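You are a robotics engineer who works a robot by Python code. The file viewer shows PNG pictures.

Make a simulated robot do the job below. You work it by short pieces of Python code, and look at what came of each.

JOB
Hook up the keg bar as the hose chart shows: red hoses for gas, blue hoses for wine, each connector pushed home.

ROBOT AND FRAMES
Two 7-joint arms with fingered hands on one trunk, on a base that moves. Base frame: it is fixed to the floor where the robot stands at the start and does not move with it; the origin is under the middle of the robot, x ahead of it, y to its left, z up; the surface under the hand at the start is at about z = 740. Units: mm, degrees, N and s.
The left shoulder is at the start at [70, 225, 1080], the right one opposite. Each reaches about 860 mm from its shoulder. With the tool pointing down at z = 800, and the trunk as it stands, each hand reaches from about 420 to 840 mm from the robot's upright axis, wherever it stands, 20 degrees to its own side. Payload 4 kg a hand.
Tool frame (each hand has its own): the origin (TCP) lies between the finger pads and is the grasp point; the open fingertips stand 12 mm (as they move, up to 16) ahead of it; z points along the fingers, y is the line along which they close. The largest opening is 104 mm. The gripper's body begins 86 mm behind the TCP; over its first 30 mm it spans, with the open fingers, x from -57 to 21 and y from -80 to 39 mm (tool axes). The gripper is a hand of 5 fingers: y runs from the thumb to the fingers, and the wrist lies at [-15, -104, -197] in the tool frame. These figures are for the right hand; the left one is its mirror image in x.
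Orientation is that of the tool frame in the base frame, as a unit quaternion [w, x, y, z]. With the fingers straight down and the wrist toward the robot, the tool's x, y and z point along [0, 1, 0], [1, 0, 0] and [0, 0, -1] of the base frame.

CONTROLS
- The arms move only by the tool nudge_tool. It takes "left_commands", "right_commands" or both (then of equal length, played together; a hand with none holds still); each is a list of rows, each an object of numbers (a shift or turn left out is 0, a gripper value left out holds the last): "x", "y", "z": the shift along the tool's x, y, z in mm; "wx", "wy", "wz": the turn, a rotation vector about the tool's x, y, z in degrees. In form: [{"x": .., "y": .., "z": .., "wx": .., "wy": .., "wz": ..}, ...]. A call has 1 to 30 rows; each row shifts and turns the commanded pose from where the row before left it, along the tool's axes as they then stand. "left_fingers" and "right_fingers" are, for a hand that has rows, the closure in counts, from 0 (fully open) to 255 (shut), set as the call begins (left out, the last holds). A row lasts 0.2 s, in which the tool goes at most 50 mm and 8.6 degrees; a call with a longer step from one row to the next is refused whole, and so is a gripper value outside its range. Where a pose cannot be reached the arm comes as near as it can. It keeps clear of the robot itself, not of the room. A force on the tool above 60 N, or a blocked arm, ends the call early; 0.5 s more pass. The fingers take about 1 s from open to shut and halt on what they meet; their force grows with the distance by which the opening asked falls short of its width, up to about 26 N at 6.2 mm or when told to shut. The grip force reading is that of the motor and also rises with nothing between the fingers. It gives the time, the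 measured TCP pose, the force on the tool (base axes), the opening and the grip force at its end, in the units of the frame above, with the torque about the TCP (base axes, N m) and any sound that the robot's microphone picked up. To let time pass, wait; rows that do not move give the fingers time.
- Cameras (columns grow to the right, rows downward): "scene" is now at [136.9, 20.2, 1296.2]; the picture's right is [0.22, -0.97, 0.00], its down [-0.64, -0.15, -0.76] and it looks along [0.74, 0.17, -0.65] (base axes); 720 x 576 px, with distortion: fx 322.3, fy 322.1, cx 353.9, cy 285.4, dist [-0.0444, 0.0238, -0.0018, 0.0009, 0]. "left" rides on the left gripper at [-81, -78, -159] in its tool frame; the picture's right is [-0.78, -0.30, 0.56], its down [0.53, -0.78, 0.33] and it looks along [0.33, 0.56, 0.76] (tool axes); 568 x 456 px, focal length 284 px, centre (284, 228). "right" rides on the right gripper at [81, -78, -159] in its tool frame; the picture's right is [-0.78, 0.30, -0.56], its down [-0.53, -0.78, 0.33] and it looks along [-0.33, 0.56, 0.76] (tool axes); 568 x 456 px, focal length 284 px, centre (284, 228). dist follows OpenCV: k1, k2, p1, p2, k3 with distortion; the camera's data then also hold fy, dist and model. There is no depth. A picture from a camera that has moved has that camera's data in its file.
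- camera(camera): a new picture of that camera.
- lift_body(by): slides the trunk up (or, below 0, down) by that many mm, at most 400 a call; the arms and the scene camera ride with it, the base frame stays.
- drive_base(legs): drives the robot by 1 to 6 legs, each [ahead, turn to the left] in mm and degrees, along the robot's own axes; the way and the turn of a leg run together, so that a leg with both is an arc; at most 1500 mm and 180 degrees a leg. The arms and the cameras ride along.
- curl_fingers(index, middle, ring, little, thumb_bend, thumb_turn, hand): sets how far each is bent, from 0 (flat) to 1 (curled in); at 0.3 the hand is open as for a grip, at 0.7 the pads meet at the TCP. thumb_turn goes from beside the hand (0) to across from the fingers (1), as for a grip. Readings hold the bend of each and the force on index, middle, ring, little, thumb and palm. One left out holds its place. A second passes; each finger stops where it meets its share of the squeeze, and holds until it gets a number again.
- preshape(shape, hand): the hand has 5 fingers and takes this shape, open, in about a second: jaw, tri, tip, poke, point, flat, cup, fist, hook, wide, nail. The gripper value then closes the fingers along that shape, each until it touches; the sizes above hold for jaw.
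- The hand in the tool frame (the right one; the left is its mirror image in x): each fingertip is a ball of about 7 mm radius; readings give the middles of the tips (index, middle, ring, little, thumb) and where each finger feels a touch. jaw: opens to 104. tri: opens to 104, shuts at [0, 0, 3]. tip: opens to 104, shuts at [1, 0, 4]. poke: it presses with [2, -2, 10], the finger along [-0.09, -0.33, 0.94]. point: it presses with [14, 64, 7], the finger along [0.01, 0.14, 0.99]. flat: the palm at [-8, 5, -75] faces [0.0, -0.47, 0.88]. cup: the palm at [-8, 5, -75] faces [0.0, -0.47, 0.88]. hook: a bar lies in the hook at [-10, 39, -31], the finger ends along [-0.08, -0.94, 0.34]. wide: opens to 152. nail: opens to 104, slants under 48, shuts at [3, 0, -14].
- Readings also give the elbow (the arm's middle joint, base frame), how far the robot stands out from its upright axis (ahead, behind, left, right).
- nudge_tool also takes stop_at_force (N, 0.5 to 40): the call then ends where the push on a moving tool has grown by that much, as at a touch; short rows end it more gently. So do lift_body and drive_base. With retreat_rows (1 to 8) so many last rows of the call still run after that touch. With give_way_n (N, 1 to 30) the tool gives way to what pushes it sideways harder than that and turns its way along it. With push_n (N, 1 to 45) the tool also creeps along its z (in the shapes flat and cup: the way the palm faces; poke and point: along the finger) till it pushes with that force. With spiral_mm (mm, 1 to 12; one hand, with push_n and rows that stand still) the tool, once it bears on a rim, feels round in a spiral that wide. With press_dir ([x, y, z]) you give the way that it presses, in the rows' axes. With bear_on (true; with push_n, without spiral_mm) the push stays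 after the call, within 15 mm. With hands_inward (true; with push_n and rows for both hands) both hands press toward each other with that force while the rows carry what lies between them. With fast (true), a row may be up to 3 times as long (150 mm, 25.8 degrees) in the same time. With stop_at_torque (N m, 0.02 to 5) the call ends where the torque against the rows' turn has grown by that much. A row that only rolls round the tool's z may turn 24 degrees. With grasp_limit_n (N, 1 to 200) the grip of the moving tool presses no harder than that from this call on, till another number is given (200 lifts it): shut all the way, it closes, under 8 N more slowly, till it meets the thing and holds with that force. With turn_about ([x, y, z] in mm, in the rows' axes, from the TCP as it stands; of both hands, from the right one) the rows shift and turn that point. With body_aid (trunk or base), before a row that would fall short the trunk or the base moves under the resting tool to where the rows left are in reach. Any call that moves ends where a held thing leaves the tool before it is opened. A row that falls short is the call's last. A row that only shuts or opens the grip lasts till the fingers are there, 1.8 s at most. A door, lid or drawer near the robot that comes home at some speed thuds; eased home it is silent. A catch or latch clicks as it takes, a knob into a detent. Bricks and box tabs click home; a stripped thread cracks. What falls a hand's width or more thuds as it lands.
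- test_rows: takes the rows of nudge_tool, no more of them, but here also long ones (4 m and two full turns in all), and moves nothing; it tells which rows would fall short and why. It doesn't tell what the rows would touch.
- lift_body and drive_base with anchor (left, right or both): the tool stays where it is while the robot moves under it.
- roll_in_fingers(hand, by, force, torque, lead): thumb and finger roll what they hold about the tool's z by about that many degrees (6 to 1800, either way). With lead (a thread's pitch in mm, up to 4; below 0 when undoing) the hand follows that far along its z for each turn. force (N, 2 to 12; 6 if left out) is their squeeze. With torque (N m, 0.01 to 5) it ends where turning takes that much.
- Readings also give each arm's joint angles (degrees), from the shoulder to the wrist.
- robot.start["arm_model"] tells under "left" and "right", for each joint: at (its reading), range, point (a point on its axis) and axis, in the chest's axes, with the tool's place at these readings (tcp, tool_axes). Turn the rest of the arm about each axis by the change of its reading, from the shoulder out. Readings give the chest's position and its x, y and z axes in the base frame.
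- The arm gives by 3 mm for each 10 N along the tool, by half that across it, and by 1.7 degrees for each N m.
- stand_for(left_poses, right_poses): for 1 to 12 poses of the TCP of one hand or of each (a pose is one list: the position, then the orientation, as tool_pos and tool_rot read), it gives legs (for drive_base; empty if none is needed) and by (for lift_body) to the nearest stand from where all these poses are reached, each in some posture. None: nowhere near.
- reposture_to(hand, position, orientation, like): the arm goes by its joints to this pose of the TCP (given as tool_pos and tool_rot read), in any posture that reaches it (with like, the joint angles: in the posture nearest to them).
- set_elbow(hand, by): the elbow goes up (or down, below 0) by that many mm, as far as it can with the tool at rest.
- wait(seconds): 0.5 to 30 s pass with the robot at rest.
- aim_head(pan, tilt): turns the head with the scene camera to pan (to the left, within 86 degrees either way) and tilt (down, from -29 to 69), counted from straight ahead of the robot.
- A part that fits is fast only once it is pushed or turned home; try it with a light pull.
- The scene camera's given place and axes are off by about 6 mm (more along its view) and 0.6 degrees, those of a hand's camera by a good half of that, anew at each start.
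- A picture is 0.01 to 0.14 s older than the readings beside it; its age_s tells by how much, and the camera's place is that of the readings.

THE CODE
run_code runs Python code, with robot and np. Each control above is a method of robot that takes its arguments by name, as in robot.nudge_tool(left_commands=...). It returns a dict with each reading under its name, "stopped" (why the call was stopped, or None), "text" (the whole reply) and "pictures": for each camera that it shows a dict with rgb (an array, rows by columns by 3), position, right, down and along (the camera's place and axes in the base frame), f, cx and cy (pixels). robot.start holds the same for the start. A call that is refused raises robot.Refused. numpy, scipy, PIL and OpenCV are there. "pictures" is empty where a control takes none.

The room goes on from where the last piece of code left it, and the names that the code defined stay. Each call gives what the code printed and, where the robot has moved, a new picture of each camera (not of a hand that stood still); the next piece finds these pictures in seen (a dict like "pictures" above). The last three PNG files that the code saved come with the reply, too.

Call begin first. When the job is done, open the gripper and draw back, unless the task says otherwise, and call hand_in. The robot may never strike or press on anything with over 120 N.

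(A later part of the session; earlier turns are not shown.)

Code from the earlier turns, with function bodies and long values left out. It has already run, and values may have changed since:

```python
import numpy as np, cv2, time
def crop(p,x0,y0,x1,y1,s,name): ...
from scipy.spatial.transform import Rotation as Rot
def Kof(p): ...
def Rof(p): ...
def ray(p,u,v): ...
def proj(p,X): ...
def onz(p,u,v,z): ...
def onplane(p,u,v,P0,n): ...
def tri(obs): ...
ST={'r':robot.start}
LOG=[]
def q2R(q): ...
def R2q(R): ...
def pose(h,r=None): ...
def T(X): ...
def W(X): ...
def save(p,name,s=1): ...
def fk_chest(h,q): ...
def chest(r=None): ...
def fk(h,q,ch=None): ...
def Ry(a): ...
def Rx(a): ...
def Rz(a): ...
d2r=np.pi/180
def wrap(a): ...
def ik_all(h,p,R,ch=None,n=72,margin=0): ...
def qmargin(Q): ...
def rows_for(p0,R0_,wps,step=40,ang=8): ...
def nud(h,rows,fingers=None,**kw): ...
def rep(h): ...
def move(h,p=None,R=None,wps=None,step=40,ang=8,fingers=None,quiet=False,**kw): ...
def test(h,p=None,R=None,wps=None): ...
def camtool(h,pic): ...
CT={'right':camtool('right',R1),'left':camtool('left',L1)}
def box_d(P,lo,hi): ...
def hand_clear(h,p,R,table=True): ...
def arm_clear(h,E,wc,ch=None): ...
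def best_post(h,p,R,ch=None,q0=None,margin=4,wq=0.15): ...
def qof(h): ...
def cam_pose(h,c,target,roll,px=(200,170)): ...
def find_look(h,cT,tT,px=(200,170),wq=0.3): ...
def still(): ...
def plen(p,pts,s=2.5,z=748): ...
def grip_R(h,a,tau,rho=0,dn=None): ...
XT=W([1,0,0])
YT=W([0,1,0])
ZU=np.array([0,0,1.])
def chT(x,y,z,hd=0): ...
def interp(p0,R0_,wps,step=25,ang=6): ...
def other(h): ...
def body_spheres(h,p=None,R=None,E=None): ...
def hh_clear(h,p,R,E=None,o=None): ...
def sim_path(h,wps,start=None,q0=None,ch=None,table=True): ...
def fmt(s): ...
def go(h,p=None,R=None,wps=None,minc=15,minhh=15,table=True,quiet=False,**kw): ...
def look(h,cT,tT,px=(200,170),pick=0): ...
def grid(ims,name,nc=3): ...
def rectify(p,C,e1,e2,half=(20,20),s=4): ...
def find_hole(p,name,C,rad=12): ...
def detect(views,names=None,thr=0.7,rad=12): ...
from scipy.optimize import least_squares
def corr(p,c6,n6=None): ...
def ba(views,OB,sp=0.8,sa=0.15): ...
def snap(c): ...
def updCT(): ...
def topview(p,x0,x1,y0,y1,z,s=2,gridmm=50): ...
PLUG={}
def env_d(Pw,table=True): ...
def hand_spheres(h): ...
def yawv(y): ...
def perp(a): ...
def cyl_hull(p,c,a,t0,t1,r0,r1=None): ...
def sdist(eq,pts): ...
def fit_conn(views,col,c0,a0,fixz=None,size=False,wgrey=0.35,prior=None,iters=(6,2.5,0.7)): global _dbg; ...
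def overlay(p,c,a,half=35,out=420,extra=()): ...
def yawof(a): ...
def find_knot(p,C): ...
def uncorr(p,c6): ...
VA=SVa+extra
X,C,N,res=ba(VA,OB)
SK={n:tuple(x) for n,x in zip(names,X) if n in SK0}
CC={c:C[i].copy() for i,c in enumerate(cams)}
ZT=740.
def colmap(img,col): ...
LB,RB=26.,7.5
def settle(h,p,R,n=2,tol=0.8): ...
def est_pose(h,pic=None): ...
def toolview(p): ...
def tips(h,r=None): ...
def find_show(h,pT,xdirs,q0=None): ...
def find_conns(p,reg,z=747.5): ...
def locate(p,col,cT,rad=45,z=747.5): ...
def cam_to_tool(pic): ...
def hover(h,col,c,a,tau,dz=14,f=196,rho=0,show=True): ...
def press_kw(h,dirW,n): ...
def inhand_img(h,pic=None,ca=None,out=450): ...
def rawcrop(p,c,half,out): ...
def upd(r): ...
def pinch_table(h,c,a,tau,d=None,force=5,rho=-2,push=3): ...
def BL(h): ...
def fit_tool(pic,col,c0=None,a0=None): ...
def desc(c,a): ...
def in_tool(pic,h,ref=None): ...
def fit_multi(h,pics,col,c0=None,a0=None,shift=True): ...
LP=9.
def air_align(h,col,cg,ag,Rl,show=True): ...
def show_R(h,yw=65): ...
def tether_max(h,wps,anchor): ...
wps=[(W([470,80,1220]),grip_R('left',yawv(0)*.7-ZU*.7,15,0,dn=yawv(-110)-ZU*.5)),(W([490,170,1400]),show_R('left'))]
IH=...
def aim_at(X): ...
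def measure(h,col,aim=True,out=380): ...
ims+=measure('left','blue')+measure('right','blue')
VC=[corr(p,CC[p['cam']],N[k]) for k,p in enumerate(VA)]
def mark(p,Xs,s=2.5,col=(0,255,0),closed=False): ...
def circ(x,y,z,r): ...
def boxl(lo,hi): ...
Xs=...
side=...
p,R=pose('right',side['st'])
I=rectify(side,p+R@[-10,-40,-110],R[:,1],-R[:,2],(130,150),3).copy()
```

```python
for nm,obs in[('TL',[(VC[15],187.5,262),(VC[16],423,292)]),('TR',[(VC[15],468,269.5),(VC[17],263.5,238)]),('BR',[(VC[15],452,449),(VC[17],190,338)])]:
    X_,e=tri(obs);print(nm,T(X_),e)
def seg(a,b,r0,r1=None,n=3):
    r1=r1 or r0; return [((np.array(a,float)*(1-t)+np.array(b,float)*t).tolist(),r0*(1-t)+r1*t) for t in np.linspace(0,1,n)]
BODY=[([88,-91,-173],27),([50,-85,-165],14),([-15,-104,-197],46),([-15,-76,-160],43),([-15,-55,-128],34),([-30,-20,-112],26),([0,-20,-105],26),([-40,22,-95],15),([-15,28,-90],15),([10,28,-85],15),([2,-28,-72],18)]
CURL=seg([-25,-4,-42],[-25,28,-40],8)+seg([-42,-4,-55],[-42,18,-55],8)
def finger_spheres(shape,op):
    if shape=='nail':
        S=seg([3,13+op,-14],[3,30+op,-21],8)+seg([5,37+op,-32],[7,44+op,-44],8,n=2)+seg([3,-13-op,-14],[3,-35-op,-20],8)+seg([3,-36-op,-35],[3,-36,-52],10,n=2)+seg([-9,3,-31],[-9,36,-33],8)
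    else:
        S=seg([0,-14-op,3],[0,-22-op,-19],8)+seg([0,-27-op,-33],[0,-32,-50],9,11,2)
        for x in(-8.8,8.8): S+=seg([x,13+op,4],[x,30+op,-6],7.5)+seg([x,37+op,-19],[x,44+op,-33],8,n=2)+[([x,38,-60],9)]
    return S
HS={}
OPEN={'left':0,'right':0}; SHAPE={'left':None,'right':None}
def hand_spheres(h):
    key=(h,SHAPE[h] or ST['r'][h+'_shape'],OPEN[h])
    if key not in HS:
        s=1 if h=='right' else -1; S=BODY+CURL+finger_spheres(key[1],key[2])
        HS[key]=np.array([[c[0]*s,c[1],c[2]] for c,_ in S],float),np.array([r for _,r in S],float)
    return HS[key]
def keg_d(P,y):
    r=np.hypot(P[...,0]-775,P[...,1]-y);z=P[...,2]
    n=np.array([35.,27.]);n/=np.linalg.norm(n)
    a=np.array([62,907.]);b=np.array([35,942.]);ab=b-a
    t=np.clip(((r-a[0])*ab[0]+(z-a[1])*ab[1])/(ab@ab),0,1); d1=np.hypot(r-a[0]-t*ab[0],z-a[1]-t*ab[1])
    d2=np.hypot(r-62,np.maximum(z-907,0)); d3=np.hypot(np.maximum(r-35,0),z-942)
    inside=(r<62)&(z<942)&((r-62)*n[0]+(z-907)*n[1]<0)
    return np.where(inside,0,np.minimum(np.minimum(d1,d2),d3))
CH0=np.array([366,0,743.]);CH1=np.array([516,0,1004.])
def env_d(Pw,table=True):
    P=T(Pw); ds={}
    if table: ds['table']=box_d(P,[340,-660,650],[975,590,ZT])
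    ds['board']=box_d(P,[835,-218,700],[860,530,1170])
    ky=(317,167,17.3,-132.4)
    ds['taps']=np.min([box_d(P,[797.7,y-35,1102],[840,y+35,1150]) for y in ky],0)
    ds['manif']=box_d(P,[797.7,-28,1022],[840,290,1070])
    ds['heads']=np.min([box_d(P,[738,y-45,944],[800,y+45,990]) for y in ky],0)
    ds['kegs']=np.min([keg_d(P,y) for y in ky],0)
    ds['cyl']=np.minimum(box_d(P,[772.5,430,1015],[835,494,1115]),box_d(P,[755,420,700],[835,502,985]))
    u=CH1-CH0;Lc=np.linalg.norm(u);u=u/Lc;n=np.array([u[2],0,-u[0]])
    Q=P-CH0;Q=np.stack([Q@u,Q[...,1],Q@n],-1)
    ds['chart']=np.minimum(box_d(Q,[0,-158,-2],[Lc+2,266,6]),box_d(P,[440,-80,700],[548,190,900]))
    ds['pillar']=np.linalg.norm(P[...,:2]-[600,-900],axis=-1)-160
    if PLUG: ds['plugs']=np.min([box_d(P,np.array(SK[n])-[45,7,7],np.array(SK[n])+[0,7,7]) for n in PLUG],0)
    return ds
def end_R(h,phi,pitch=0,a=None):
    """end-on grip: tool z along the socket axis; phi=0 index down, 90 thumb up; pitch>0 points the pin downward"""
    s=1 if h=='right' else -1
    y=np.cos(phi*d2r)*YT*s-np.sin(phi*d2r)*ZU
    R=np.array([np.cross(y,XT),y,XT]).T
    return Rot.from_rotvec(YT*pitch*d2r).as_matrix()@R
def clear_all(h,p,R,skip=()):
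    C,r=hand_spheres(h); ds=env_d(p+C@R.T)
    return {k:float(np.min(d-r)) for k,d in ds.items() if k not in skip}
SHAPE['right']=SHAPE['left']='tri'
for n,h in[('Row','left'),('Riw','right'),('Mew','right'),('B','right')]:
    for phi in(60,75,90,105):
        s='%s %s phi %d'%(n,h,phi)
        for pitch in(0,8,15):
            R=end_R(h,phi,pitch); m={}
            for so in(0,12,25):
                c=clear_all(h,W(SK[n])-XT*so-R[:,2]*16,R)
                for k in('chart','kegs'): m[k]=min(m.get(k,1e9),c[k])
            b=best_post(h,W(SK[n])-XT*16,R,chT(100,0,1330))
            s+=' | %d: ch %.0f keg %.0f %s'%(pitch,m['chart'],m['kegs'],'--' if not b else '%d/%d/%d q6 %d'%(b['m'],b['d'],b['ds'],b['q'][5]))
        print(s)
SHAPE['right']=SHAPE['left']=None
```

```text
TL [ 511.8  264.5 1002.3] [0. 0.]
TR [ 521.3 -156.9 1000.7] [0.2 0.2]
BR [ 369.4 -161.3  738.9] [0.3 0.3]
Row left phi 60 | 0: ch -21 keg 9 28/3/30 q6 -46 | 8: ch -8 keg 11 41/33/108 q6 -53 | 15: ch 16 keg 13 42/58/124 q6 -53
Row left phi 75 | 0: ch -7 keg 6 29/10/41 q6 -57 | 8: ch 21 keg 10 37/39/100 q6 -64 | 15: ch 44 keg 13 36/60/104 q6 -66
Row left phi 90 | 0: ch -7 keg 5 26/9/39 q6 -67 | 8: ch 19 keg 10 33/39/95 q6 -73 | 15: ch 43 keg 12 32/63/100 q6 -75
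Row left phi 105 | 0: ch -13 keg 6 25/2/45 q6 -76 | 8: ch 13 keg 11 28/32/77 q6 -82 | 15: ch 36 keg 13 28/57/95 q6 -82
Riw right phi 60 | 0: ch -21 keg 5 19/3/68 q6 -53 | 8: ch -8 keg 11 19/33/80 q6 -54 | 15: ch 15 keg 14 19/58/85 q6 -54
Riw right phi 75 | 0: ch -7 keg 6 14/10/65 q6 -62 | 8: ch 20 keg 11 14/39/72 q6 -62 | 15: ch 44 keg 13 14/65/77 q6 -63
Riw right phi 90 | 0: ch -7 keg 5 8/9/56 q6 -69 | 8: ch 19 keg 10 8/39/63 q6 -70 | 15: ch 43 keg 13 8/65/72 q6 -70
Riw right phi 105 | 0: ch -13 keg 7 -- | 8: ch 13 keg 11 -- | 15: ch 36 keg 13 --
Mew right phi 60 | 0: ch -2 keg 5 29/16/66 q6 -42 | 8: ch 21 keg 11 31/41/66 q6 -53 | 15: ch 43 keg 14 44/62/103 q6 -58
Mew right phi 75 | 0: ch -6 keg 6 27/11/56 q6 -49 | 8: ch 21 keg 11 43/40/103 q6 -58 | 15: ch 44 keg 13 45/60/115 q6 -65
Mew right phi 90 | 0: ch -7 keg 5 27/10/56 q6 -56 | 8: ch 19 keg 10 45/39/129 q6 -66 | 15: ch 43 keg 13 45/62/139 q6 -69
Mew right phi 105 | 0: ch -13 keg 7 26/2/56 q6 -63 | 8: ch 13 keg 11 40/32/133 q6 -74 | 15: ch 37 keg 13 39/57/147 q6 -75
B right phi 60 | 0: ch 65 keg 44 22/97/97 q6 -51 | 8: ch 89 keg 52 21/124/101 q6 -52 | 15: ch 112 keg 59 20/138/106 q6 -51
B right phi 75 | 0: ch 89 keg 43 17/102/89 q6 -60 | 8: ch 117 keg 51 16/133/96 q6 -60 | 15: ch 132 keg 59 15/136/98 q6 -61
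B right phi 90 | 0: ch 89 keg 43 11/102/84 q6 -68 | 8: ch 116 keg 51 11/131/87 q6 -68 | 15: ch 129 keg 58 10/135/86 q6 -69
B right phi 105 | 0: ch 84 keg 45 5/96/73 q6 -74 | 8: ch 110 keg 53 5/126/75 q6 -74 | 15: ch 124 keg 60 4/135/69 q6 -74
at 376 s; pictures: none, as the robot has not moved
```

```python
Rl=grip_R('left',-ZU,5,0,dn=yawv(-95))
go('left',wps=[(W([470,80,1220]),grip_R('left',yawv(0)*.7-ZU*.7,15,0,dn=yawv(-110)-ZU*.5)),(W([458,-30,1165]),Rl)],step=25,ang=7)
Rh=grip_R('right',ZU,5,0,dn=yawv(115))
go('right',wps=[(W([500,-170,1520]),grip_R('right',yawv(90)*.7+ZU*.7,15,10)),(W([475,-40,1680]),Rh),(W([470,-15,1730]),Rh)],step=20,ang=7)
nud('left',[{}]*5,fingers=150)
p,R=pose('left'); go('left',p+W([0,90,0]),step=10)
upd(robot.preshape(shape='tri',hand='left'))
upd(robot.aim_head(pan=0,tilt=55))
def take_R(h,a=-ZU,tau=120,az=30): return grip_R(h,a,tau,0,dn=yawv(az if h=='left' else -az))
for az in(0,30,60,90):
    R=take_R('left',az=az); b=best_post('left',W([458,-20,1150]),R,q0=qof('left')); print(az,b['q'],b['m'],b['ds'],T(R@CT['left'][0]),T(R@np.array([15,-104,-197])))
```

```text
left T [ 459.   -31.3 1165.1] F [-0.8 -0.4  0.7] gap 9.0 ff [8.6, 0.0, 0.0, 0.0, 8.6, 0.0] q [69, 35, -100, 92, -16, 70, -18] elbT [ 430.3  402.  1312. ]
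right T [ 469.8  -17.  1730.2] F [-0.1 -0.8 -0.5] gap 9.0 ff [7.2, 0.0, 0.1, 0.1, 7.2, 0.0] q [104, 47, -50, 109, -58, 37, -86] elbT [ 397.5 -455.1 1484.1]
left T [ 459.4   59.4 1165.7] F [-1.4 -0.9  0.1] gap 43.1 ff [0.0, 0.0, 0.1, 0.0, 0.0, 0.1] q [68, 47, -100, 94, -17, 80, -21] elbT [ 390.5  455.5 1327.1]
0 [ 80.   29.4 -95.9 101.1 121.7 -56.1 -23.4] 42.333258133468235 162.3768623945603 [  9.2  79.9 175.7] [111.5 104.  163.1]
30 [  86.2   38.9 -105.8  118.1   96.4  -31.2   19.5] 25.867934253765725 178.44484242404548 [-31.9  73.8 175.7] [ 44.6 145.8 163.1]
60 [  43.5   39.3  -64.3  133.1 -134.5   63.1 -118. ] 10.88105027711157 147.42930400896626 [-64.6  48.  175.7] [-34.3 148.6 163.1]
Traceback (most recent call last):
  File "code58", line 12, in <module>
    R=take_R('left',az=az); b=best_post('left',W([458,-20,1150]),R,q0=qof('left')); print(az,b['q'],b['m'],b['ds'],T(R@CT['left'][0]),T(R@np.array([15,-104,-197])))
                                                                                             ~^^^^^
TypeError: 'NoneType' object is not subscriptable
at 394 s; pictures: scene, right, left
```

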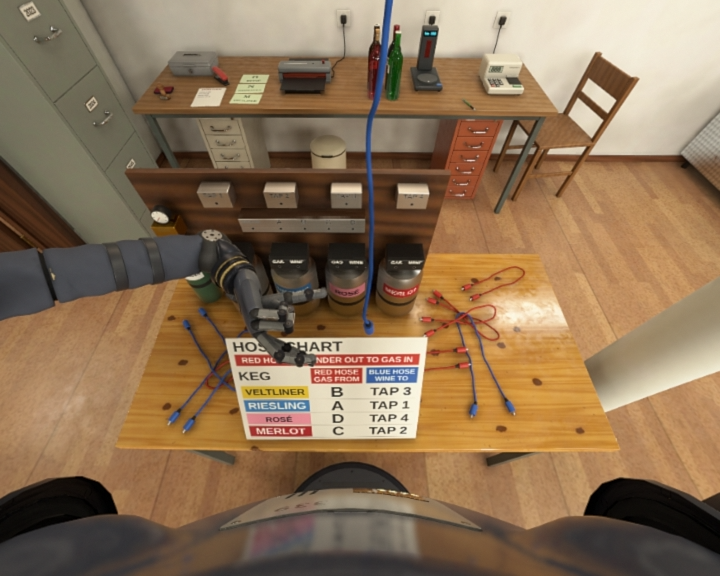

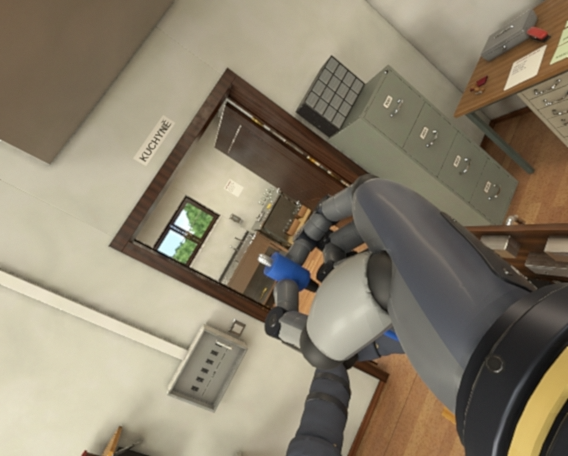

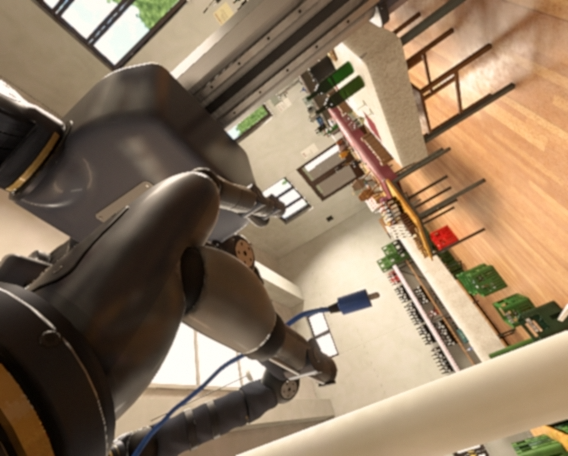

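```python
upd(robot.wait(seconds=1));pl1=snap('left');ps=snap('scene')
X_,e=tri([(pl1,354,302),(ps,369,329)]);print(T(X_),e)
cg,ag,e=fit_conn([pl1,ps],'blue',X_,-ZU,prior=lambda c,a:(a+ZU)*5);print(T(cg),np.round(T(ag),2).tolist(),e)
def flip_wrist(h,sign):
    Q,E,wc=ik_all(h,*pose(h)); m=(Q[:,5]*sign>0); Qs=Q[m]
    i=np.argmax(np.minimum(qmargin(Qs),25)-np.abs(Qs[:,:4]-qof(h)[:4]).max(1)*0.3); mn=1e9;hh=1e9
    for t in np.linspace(0,1,11):
        p,R,pts=fk(h,qof(h)*(1-t)+Qs[i]*t); mn=min(mn,hand_clear(h,p,R)[0]);hh=min(hh,hh_clear(h,p,R))
    print('flip to',Qs[i],'clear',mn,hh)
    assert mn>100 and hh>100
    p,R=pose(h); upd(robot.reposture_to(hand=h,position=p.tolist(),orientation=R2q(R),like=Qs[i].tolist())); rep(h)
go('left',wps=[(pose('left')[0]+W([0,160,70]),pose('left')[1]),(W([500,400,1350]),grip_R('left',yawv(-90),10,40))],fingers=165)
flip_wrist('left',-1)
Rl=take_R('left',az=10)
wps=[(W([480,200,1250]),take_R('left',az=-20)),(cg+W([60,40,20]),Rl)]
print(fmt(sim_path('left',wps)))
for n in('Row','T1','Veg'):
    b=best_post('left',W(SK[n])-XT*16,end_R('left',82,7),q0=qof('left'));print(n,b)
```

```text
[ 461.4  -26.8 1149.8] [0.9 0.9]
[ 462.6  -25.7 1151. ] [0.11, -0.19, -0.98] 0.19937817851399733
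left T [ 499.6  400.3 1350.6] F [ 0.5 -0.3  0.1] gap 36.3 ff [0.0, 0.2, 0.1, 0.1, 0.0, 0.0] q [130, 74, -114, 96, -69, 103, -151] elbT [ 258.3  536.8 1485.8]
flip to [ 133.    73.3 -117.2   95.6  111.5 -102.7   28.9] clear 252.03009486078605 325.23546657483774
left T [ 499.9  400.9 1350.9] F [ 0.5  0.3 -0.3] gap 36.2 ff [0.0, 0.0, 0.1, 0.0, 0.0, 0.0] q [129, 74, -112, 96, 110, -104, 30] elbT [ 257.7  540.2 1484.6]
hand 150 chart#22 arm 212 self 161 hh 322 jump 4 m 12 fail None q [66, 33, -72, 95, 109, -70, -17]
Row {'q': array([  64.9,    4. , -118.5,   69.5,   14.9,  -53.4,  -62.3]), 'E': array([ 417.4,  309.3, 1272. ]), 'm': np.float64(27.008000398116337), 'd': np.float64(36.88597335535401), 'ds': np.float64(104.37193387530317), 'sc': np.float64(50.10679833580081)}
T1 {'q': array([  87.6,   52.3, -118.4,   92.2,   32.6,  -30.2,  -93.5]), 'E': array([ 295.2,  536. , 1402.1]), 'm': np.float64(28.55425194131699), 'd': np.float64(172.46589173729282), 'ds': np.float64(197.23356445103013), 'sc': np.float64(57.53232834749319)}
Veg {'q': array([ 54.2,  52. , -99.5,  81.8,  -0.2, -24.4, -77.7]), 'E': array([ 256.6,  526.4, 1290. ]), 'm': np.float64(47.521697418487605), 'd': np.float64(64.79800973511126), 'ds': np.float64(187.31896661451677), 'sc': np.float64(59.39000313337948)}
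at 410 s; pictures: scene, left
```

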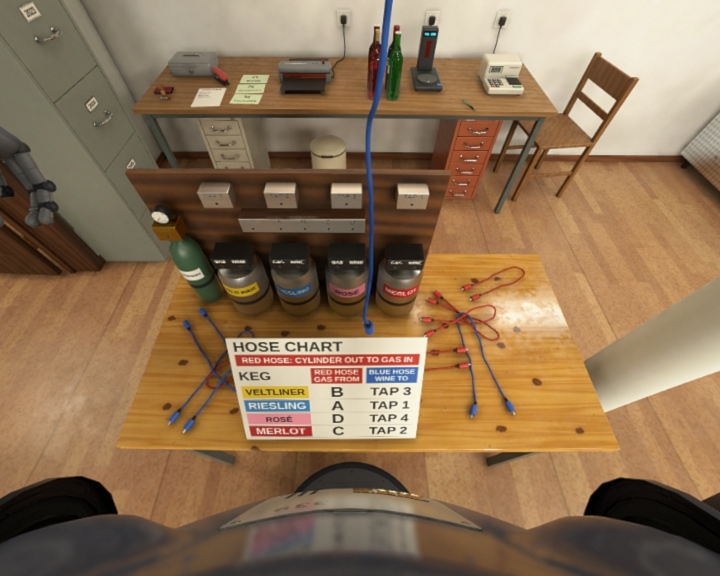

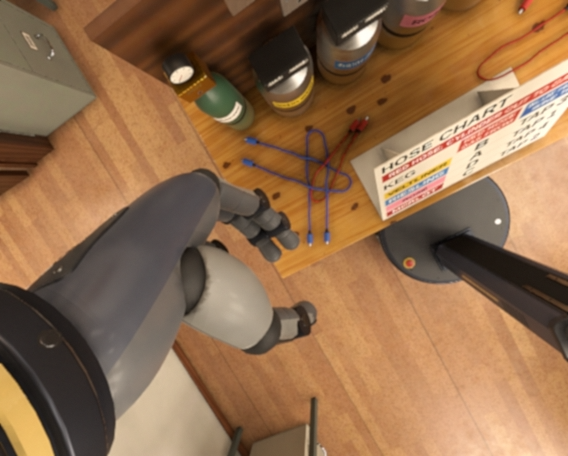

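```python
GC=np.array([0,0,6.])
def air_look(h,col,cg,ag,w=4):
    still();pic=snap(h);ps=snap('scene')
    a0=ag.copy();cg,ag,e=fit_conn([pic,ps],col,cg,ag,prior=lambda c,a:(a-a0)*w,iters=(2.5,0.7))
    pc_,Rc=cam_to_tool(pic); ct=Rc.T@(cg-pc_); att=Rc.T@ag
    print('conn',T(cg),'in tool',ct,np.round(att,2).tolist(),'err %.2f'%e,'gap',ST['r'][h+'_finger_gap'],'ff',ST['r'][h+'_finger forces'])
    p,R=pose(h); tp=tips(h)[[0,1,4]]
    ims=[overlay(pic,cg,ag,35,400,pc_+tp@Rc.T),overlay(ps,cg,ag,45,400,p+tp@R.T)]
    return cg,ag,cg-(pc_+Rc@GC),ims
Rl=take_R('left',a=ag,tau=115,az=0); pl=cg-Rl@GC
go('left',wps=[(W([520,200,1250]),take_R('left',az=-20)),(pl+W([55,20,20]),Rl),(pl+W([30,0,5]),Rl)],fingers=165)
cg,ag,d,ims=air_look('left','blue',cg,ag)
move('left',pose('left')[0]+d,step=6)
cg,ag,d,ims2=air_look('left','blue',cg,ag);print(d);grid(ims+ims2,'a.png',4)
```

```text
left T [ 492.9  -24.4 1160.7] F [-0.3  0.8  0.3] gap 36.2 ff [0.0, 0.0, 0.0, 0.1, 0.0, 0.0] q [85, 33, -102, 103, 128, -42, -40] elbT [ 454.9  388.9 1394.8]
conn [ 462.2  -26.  1155.7] in tool [-28.3  -2.7  14.6] [0.41, -0.03, 0.91] err 0.19 gap 36.2 ff [0.0, 0.0, 0.0, 0.0, 0.1, 0.1]
left T [ 464.   -20.6 1160.7] F [ 0.2 -0.  -0.2] gap 36.2 ff [0.0, 0.0, 0.0, 0.0, 0.0, 0.0] q [85, 35, -104, 109, 125, -39, -36] elbT [ 447.   403.4 1398.1]
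conn [ 461.8  -23.9 1156.5] in tool [-1.2 -0.1  5.3] [0.48, -0.01, 0.88] err 0.12 gap 36.2 ff [0.0, 0.0, 0.0, 0.0, 0.0, 0.1]
[-1.   0.2  1. ]
at 418 s; pictures: scene, left, a.png
```

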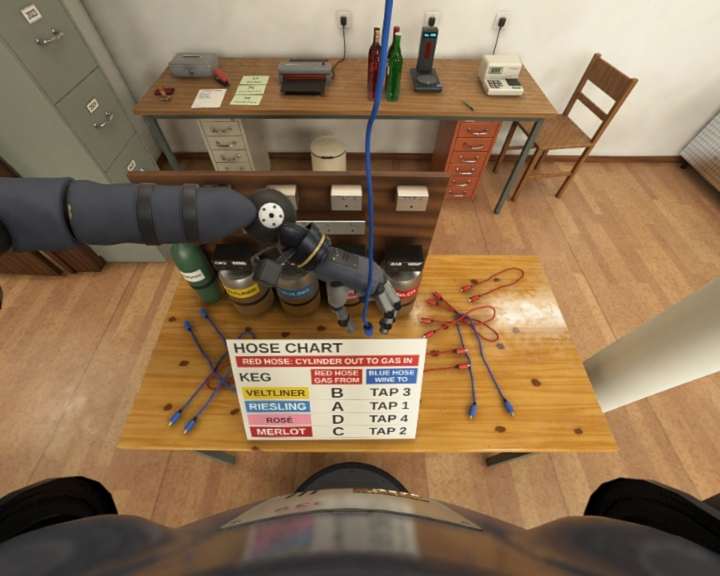

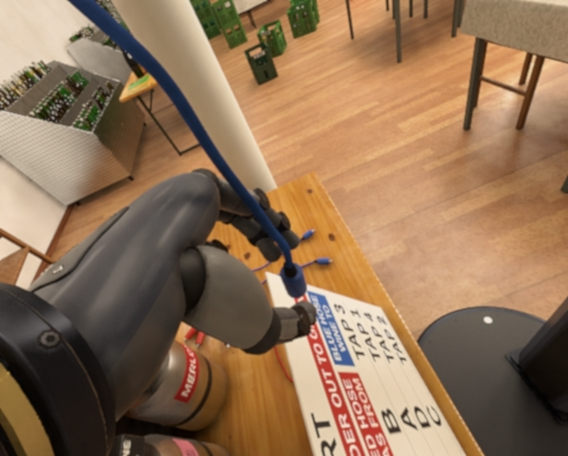

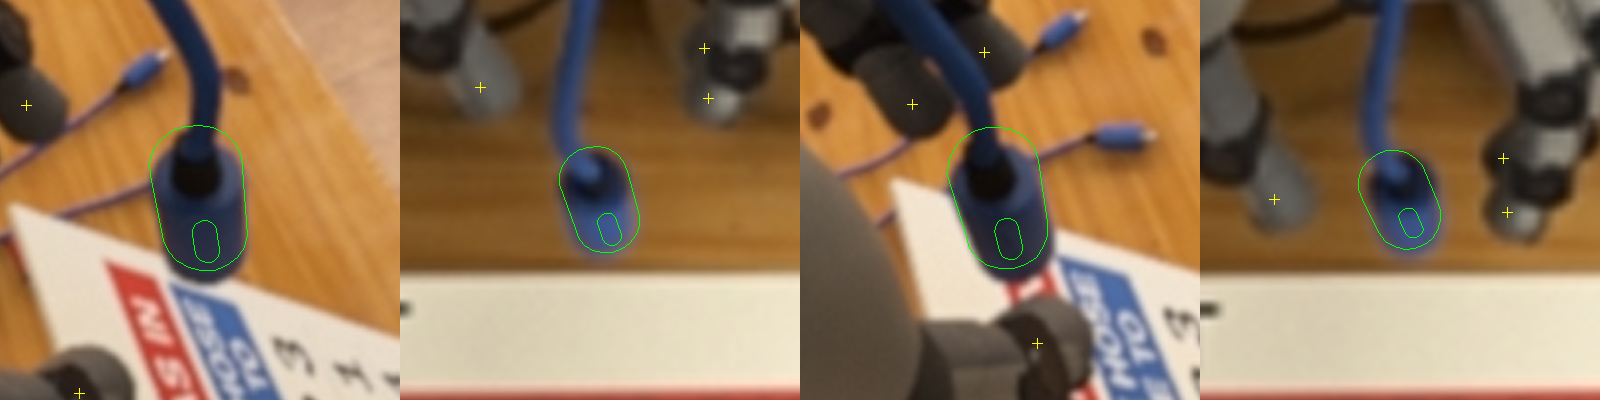

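```python
move('left',pose('left')[0]+W([0.3,0,-4.5]),step=5,fingers=200)
r=nud('left',[{}]*8,fingers=255,grasp_limit_n=6); rep('left'); print(tips('left')[[0,1,4]].tolist())
ims=[]
def both_crops(h,half=35,out=400):
    pic=snap(h);ps=snap('scene');p,R=pose(h)
    return [rawcrop(toolview(pic),GC,half,out),rawcrop(ps,p+R@GC,half*1.2,out)]
ims+=both_crops('left')
r=nud('left',[{}]*3,fingers=255,grasp_limit_n=14); upd(robot.wait(seconds=3)); rep('left'); print(tips('left')[[0,1,4]].tolist())
ims+=both_crops('left'); grid(ims,'a.png',4)
```

```text
left T [ 465.5  -21.6 1157. ] F [ 0.3 -0.2  0.1] gap 24.6 ff [0.1, 0.0, 0.0, 0.0, 0.0, 0.0] q [85, 35, -104, 109, 125, -39, -36] elbT [ 447.9  402.1 1396.2]
left T [ 465.3  -21.6 1157.2] F [-0.2 -0.3  0.5] gap 11.1 ff [1.1, 3.2, 0.0, 0.1, 4.2, 0.0] q [85, 35, -104, 109, 125, -39, -36] elbT [ 447.9  402.1 1396.2]
[[-8.6, 9.6, 2.2], [9.2, 8.8, 3.8], [-0.5, -14.9, 2.5]]
left T [ 465.3  -21.6 1157.2] F [ 0.5  0.6 -1.2] gap 8.0 ff [4.3, 7.1, 0.0, 0.0, 11.9, 0.1] q [85, 35, -104, 109, 125, -39, -36] elbT [ 447.9  402.1 1396.2]
[[-9.2, 9.0, 4.2], [10.0, 7.7, 4.9], [-0.3, -13.4, 2.1]]
at 425 s; pictures: scene, left, a.png
```

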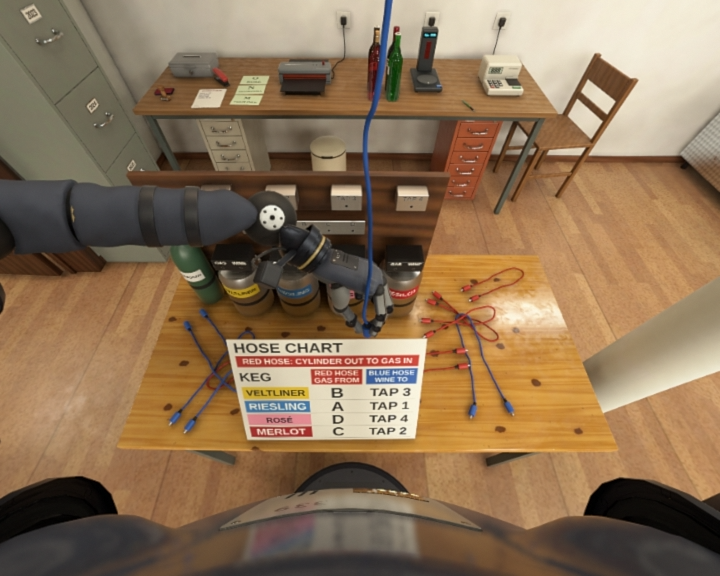

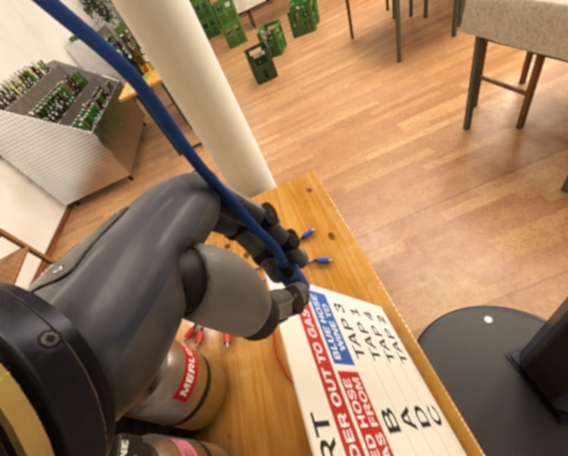

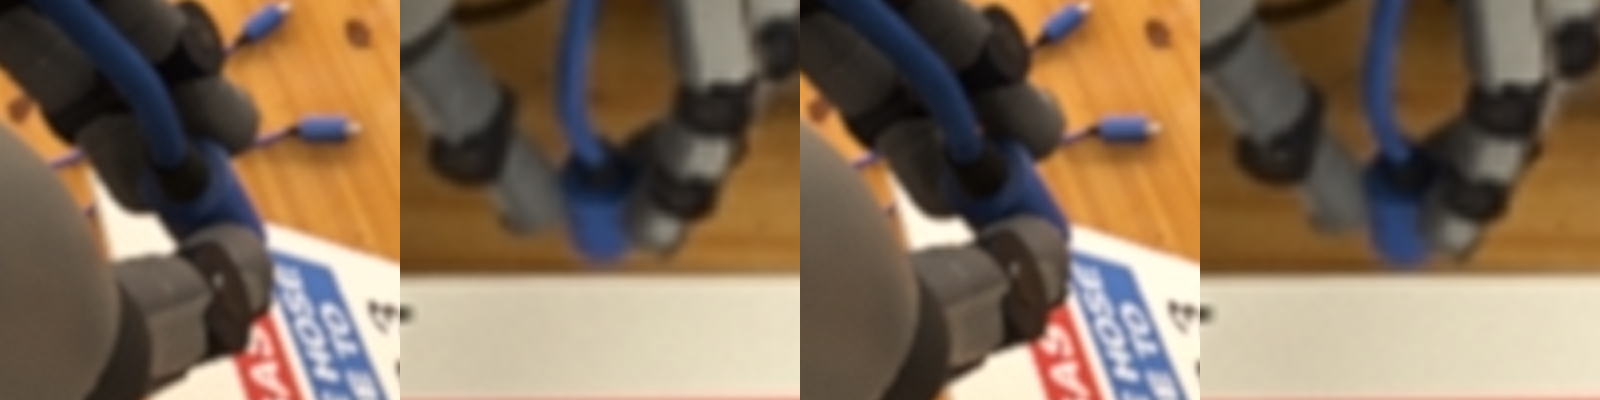

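```python
def sg(h): return 1 if h=='right' else -1
def Rzy(z,y):
    z=np.array(z,float);z/=np.linalg.norm(z);y=np.array(y,float);y=y-z*(y@z);y/=np.linalg.norm(y);return np.array([np.cross(y,z),y,z]).T
def Rzi(h,z,idx):
    """tool z and the direction that the index side faces"""
    z=np.array(z,float);z/=np.linalg.norm(z);x=np.array(idx,float)*sg(h);x=x-z*(x@z);x/=np.linalg.norm(x);return np.array([x,np.cross(z,x),z]).T
h='left'
for zT,iT in[([0,-1,0],[0,0,-1]),([0,-1,0],[-1,0,-1]),([0,-1,0],[-1,0,0]),([.5,-1,0],[0,0,-1]),([.5,-1,0.5],[0,0,-1]),([.5,-1,0.5],[-1,0,-1]),([1,-.5,0],[0,0,-1]),([0,-1,1],[-1,0,-1])]:
    R=Rzi(h,W(zT),W(iT)); Q,E,wc=ik_all(h,W([480,-20,1720]),R); m=Q[:,5]<0
    if m.any():
        Q=Q[m];E=E[m];d,ds=arm_clear(h,E,wc);i=np.argmax(np.minimum(qmargin(Q),30)+np.minimum(ds,60)*.3-0.1*np.abs(Q-qof(h)).max(1));print(zT,iT,Q[i],qmargin(Q[i]),ds[i],T(E[i]))
    else: print(zT,iT,'--')
```

```text
[0, -1, 0] [0, 0, -1] [  90.1    4.5  -14.9   78.5  133.8  -86.7 -108.4] 27.50071175690968 129.2671128966245 [ 497.5  247.5 1445.2]
[0, -1, 0] [-1, 0, -1] [ 76.2   6.4 -15.2  95.2 131.6 -57.  -70.7] 29.445829474165492 129.50472437240566 [ 491.7  258.6 1365.9]
[0, -1, 0] [-1, 0, 0] [ 78.7  29.9 -36.3 114.3 124.2 -11.2 -18.2] 29.685483509217477 166.03009562294457 [ 457.1  380.8 1383.9]
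[0.5, -1, 0] [0, 0, -1] [  98.5   30.5  -38.    99.7  134.4  -53.9 -101.3] 29.620255599858183 165.55737476635815 [ 452.7  383.3 1484. ]
[0.5, -1, 0.5] [0, 0, -1] [  78.1   21.4  -24.1  111.   121.6  -42.7 -113.2] 32.979889874571086 153.667836307217 [ 475.1  339.6 1379.6]
[0.5, -1, 0.5] [-1, 0, -1] [ 67.1  19.2 -29.9 119.9 135.3  -8.  -95.3] 24.093055772708908 142.334320948 [ 464.6  325.9 1319. ]
[1, -0.5, 0] [0, 0, -1] [126.2  41.8 -62.  117.9  88.  -41.  -41.7] 26.094896978532233 68.00967899879419 [ 369.7  433.2 1585.3]
[0, -1, 1] [-1, 0, -1] [  52.6  -15.4  -16.2  103.4  155.3  -39.8 -117.7] 7.594110704754939 63.97334261969635 [ 431.8  133.5 1248.4]
at 425 s; pictures: none, as the robot has not moved
```

```python
def hold_R(h): return Rzi(h,W([.4,sg(h),0]),-ZU)
go('right',wps=[(W([480,-80,1660]),pose('right')[1]),(W([520,-230,1480]),grip_R('right',yawv(90)*.7+ZU*.7,5,10))],step=25,ang=7)
go('left',wps=[(W([490,90,1330]),Rzi('left',W([0,-.7,-.7]),W([-1,0,-.5]))),(W([490,90,1560]),hold_R('left'))],step=25,ang=7)
IH['left']=(GC.copy(),np.array([0,0,1.]))
def measure(h,col,aim=True,out=380):
    if aim: aim_at(pose(h)[0])
    still();ps=snap('scene');q=snap(h)
    vs=[in_tool(p,h,q) for p in(q,ps)]
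    c,a,e=fit_conn(vs,col,*IH[h],prior=lambda c,a:(a-[0,0,1])*3,iters=(3,1.5,0.7)); IH[h]=(c,a)
    print(h,'t',ST['r']['t'],c,np.round(a,3).tolist(),'err %.2f'%e,'tips',tips(h)[[0,1,4]].tolist(),'gap',ST['r'][h+'_finger_gap'],'ff',ST['r'][h+'_finger forces'])
    return [overlay(v,c,a,35,out,tips(h)[[0,1,4]]) for v in vs]
grid(measure('left','blue',out=500),'a.png')
```

```text
right T [ 519.  -232.6 1480.5] F [-0.  -0.1 -1.1] gap 8.8 ff [6.4, 0.1, 0.0, 0.0, 6.3, 0.0] q [77, 80, -39, 115, -60, 72, -125] elbT [ 243.2 -546.8 1426.2]
left T [ 487.2   88.2 1559.5] F [0.3 0.1 0.1] gap 6.1 ff [7.2, 6.4, 0.0, 0.1, 12.6, 0.1] q [62, 44, -19, 113, 144, -68, -119] elbT [ 390.7  448.  1323.4]
left t 436.2 [-4.  -1.8 11.3] [0.413, 0.368, 0.833] err 0.25 tips [[-9.3, 11.1, 4.2], [10.3, 6.8, 3.9], [-0.6, -11.8, 1.7]] gap 5.6 ff [8.4, 6.6, 0.0, 0.1, 12.2, 0.0]
at 436 s; pictures: scene, right, left, a.png
```

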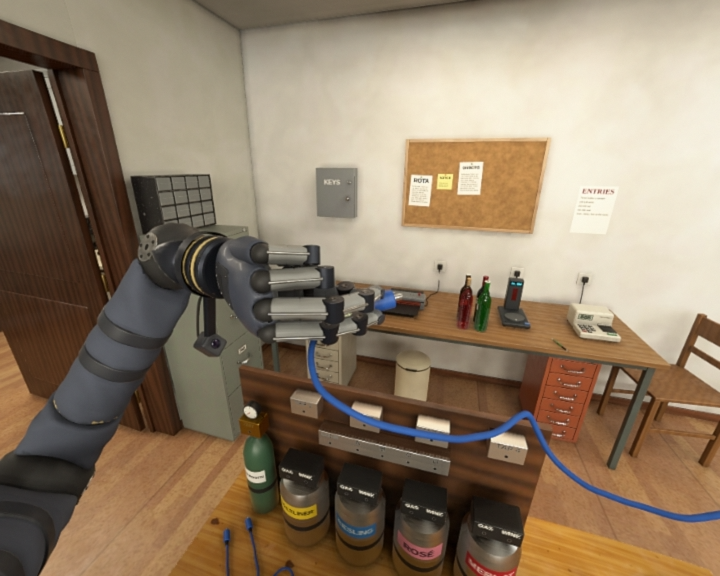

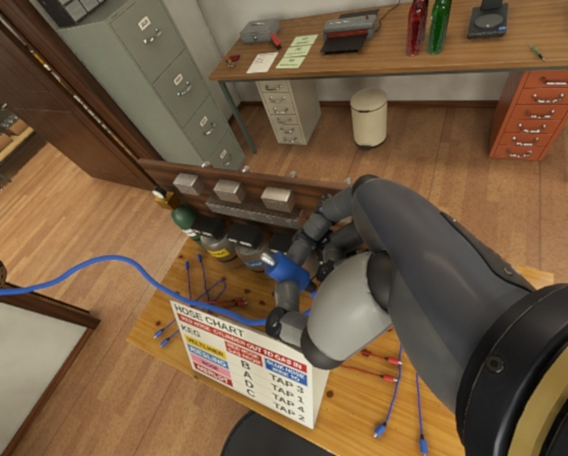

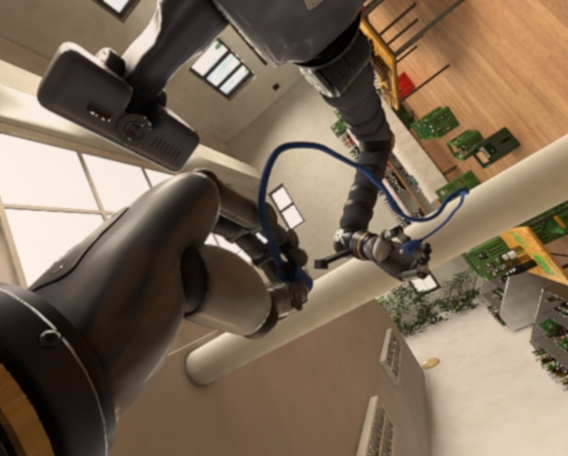

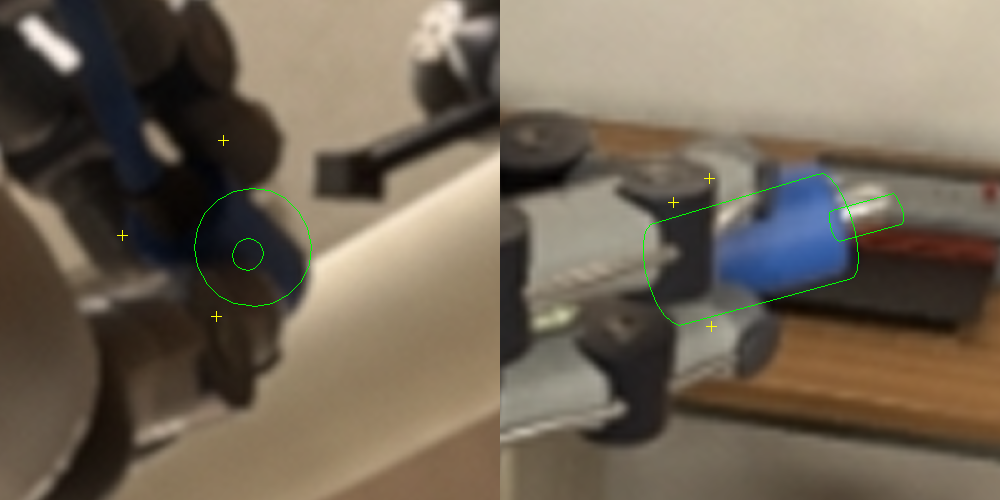

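```python
MV=[]
def show_views(h,poses):
    out=[]
    for k,(pT,zT,iT) in enumerate(poses):
        m=np.array([1,-sg(h),1])
        go(h,W(np.array(pT)*m),Rzi(h,W(np.array(zT)*m),W(np.array(iT)*m)),step=25,ang=7,quiet=True)
        if k==0: aim_at(pose(h)[0])
        still(); q=snap(h); ps=snap('scene'); out.append(in_tool(ps,h,q))
    return out,toolview(q)
MV,own=show_views('left',[([470,30,1560],[-.1,-1,0],[-.3,0,-1]),([470,30,1560],[-.1,-1,0],[-1,0,-.3]),([470,30,1560],[-.3,-1,0],[-.8,0,.6])])
rep('left')
for v in MV: d=v['position']-GC; print(np.round(d/np.linalg.norm(d),2).tolist(),np.linalg.norm(d))
grid([rawcrop(v,GC,35,450) for v in MV+[own]],'a.png',4)
```

```text
left T [ 469.3   30.8 1560.1] F [-0.  -0.1 -0.3] gap 5.5 ff [8.5, 6.9, 0.0, 0.0, 12.3, 0.0] q [51, 45, -31, 129, 142, -16, -5] elbT [ 365.4  451.5 1283.7]
[0.13, 0.98, 0.14] 245.75158811231313
[-0.73, 0.66, 0.16] 246.33269060791264
[-0.93, -0.19, 0.32] 244.94355796917944
at 445 s; pictures: scene, left, a.png
```

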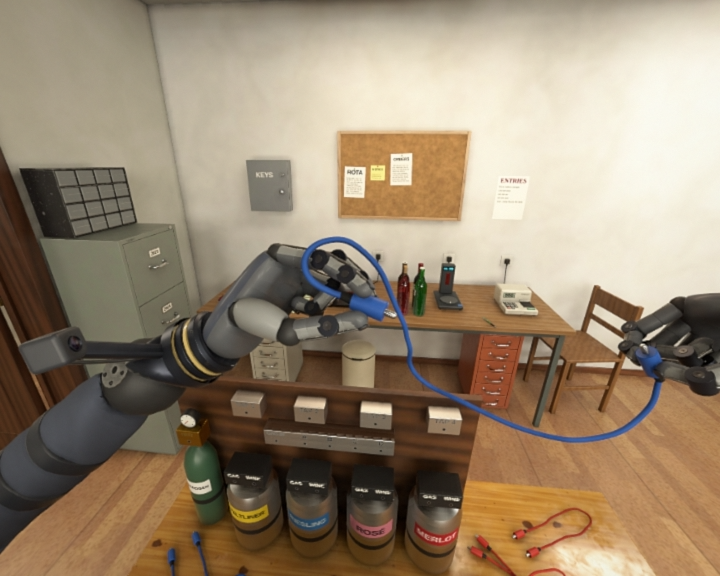

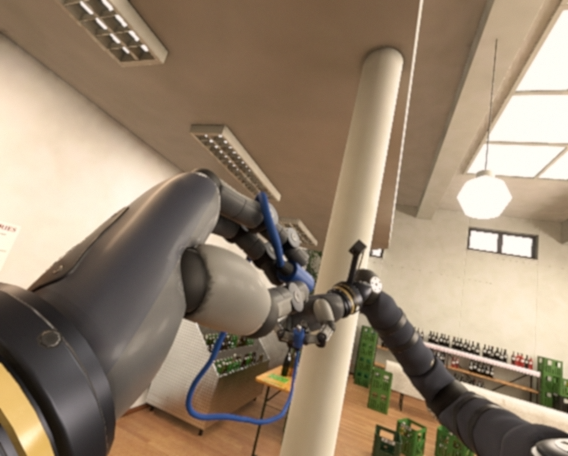

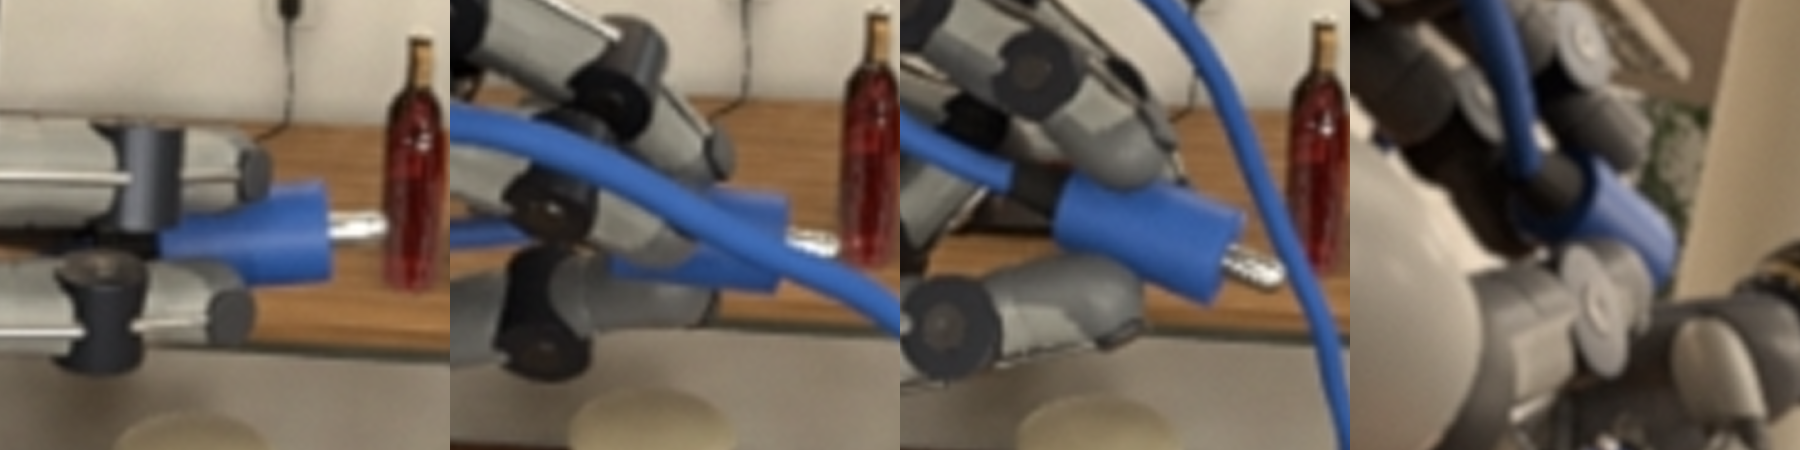

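```python
from scipy.ndimage import map_coordinates
def finger_occ(h,st):
    tp=tips(h,st);S=[];s=sg(h)
    if st[h+'_shape']=='nail':
        S+=seg(tp[0],tp[0]+[0,17,-7],8.5,n=5)+seg(tp[4],tp[4]+[0,-22,-6],9,n=5)
    else:
        for t in tp[:2]: S+=seg(t,t+[0,18,-10],8.5,n=5)+seg(t+[0,18,-10],t+[0,32,-37],9,n=6)
        S+=seg(tp[4],tp[4]+[0,-9,-22],9,n=5)+seg(tp[4]+[0,-9,-22],tp[4]+[0,-18,-52],9.5,12,n=6)
    return np.array([c for c,_ in S]),np.array([r for _,r in S])
def chroma(C,col):
    C=C+3.
    return (C[...,2]-C[...,0])/(C[...,2]+C[...,0]) if col=='blue' else (C[...,0]-C[...,1])/(C[...,0]+C[...,1])
def sil_points(o,c,a):
    v=o-c;vp=v-a*(v@a);d=np.linalg.norm(vp);e1=vp/d;e2=np.cross(a,e1);th=np.arccos(min(RB/d,1));L_=[]
    for s in(1,-1):
        for t in np.linspace(-LB/2+2,LB/2-2,12): L_.append((t,s*th))
    for t in(LB/2,-LB/2):
        far=(v@a-t)*np.sign(t)>0
        for u in np.linspace(-0.8,0.8,9): L_.append((t,np.pi+u*(np.pi-th) if far else u*th))
    return np.array(L_),e1
def sil_xyz(L_,e1,c,a,dr=0):
    e1=e1-a*(e1@a);e1=e1/np.linalg.norm(e1);e2=np.cross(a,e1)
    return c+L_[:,:1]*a+(RB+dr)*(np.cos(L_[:,1:])*e1+np.sin(L_[:,1:])*e2)
def edge_fit(views,col,c,a,occ=None,prior=None,ranges=(4,3,2,1.5),dbg=None):
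    c=np.array(c,float);a=np.array(a,float);a/=np.linalg.norm(a)
    for rg in ranges:
        data=[]
        for iv,p in enumerate(views):
            o=np.array(p['position']);L_,e1=sil_points(o,c,a);X=sil_xyz(L_,e1,c,a);uv=proj(p,X)
            eq=cyl_hull(p,c,a,-LB/2,LB/2,RB)[1]; nrm=eq[np.argmax(uv@eq[:,:2].T+eq[:,2],1),:2]
            k=p['f']/np.linalg.norm(c-o); ok=np.ones(len(X),bool)
            oc=occ[iv] if isinstance(occ,list) else occ
            if oc is not None:
                D=X-o;dist=np.linalg.norm(D,axis=1);D/=dist[:,None];Cc=oc[0]-o;t=D@Cc.T
                ok&=~((np.sqrt(np.maximum((Cc**2).sum(1)[None]-t*t,0))<oc[1][None])&(t<dist[:,None]+4)).any(1)
            for t0,t1,r in[(LB/2,LB/2+LP,3.2),(-LB/2,-LB/2-12,5)]:
                ok&=sdist(cyl_hull(p,c,a,t0,t1,r)[1],uv)>0
            R_=max(1.5,rg*k*0.7); ts=np.arange(-R_-2.5,R_+2.51,0.25);img=p['rgb'].astype(np.float32);E=[]
            for j in np.nonzero(ok)[0]:
                q=uv[j]+ts[:,None]*nrm[j]
                Cl=np.stack([map_coordinates(img[...,ch],[q[:,1],q[:,0]],order=1,mode='nearest') for ch in range(3)],1)
                ch=chroma(Cl,col); g=ch[:-16]-ch[16:]; thr=0.2 if col=='blue' else 0.40
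                g=np.where(ch[:-16]>thr,g,-1)*np.exp(-(ts[8:-8]/(R_*1.5))**2); i=int(np.argmax(g))
                if g[i]<(0.15 if col=='blue' else 0.12): continue
                ci,co=Cl[i],Cl[i+16]; dv=ci-co
                if np.linalg.norm(dv)<20: continue
                f=np.clip((Cl[i:i+17]-co)@dv/(dv@dv),0,1); te=ts[i]+0.25*(f.sum()-0.5)
                E.append((j,uv[j]+te*nrm[j]))
            if E: J=np.array([e[0] for e in E]);data.append((p,L_[J],e1,nrm[J],np.array([e[1] for e in E]),iv))
        e,f=perp(a)
        def un(x): aa=a+(e*x[3]+f*x[4])*0.05; return c+x[:3],aa/np.linalg.norm(aa)
        def res(x):
            cc,aa=un(x); out=[((proj(p,sil_xyz(L_,e1,cc,aa,x[5]))-q)*n).sum(-1).ravel()/0.3 for p,L_,e1,n,q,iv in data]
            if prior is not None: out.append(prior(cc,aa))
            return np.concatenate(out+[x[:5]*0.1,[x[5]/0.3]])
        s=least_squares(res,np.zeros(6),loss='soft_l1',f_scale=1.5); c,a=un(s.x)
    if dbg is not None: dbg.update({iv:q for p,L_,e1,n,q,iv in data})
    try: sd=np.sqrt(np.diag(np.linalg.inv(s.jac.T@s.jac)))
    except Exception: sd=np.full(6,99.)
    return c,a,dict(n=[len(d[1]) for d in data],rms=round(float(np.sqrt(np.median(s.fun**2))*.3),2),sd=np.round(sd[:5]*[1,1,1,2.9,2.9],1).tolist())
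def overlay2(p,c,a,pts=None,half=28,out=400):
    I=overlay(p,c,a,half,out);uv=proj(p,c);s=out/(2*half*p['f']/np.linalg.norm(c-p['position']))
    if pts is not None:
        for q in pts: cv2.circle(I,tuple(np.round((q-uv)*s+out/2).astype(int).tolist()),2,(255,255,0),-1)
    return I
def angs(a): return 'ax %.1f ay %.1f'%(np.degrees(np.arctan2(a[0],a[2])),np.degrees(np.arctan2(a[1],a[2])))
dbg={};c,a,inf=edge_fit(MV,'blue',[0,-1,9],[0,-.28,.96],finger_occ('left',ST['r']),dbg=dbg);print(c,angs(a),inf)
grid([overlay2(v,c,a,dbg.get(i)) for i,v in enumerate(MV+[own])],'a.png',4)
```

```text
[-1.7 -0.3  9.5] ax 8.1 ay -7.3 {'n': [17, 26, 19], 'rms': 0.12, 'sd': [0.1, 0.1, 0.1, 0.6, 0.6]}
at 445 s; pictures: a.png
```

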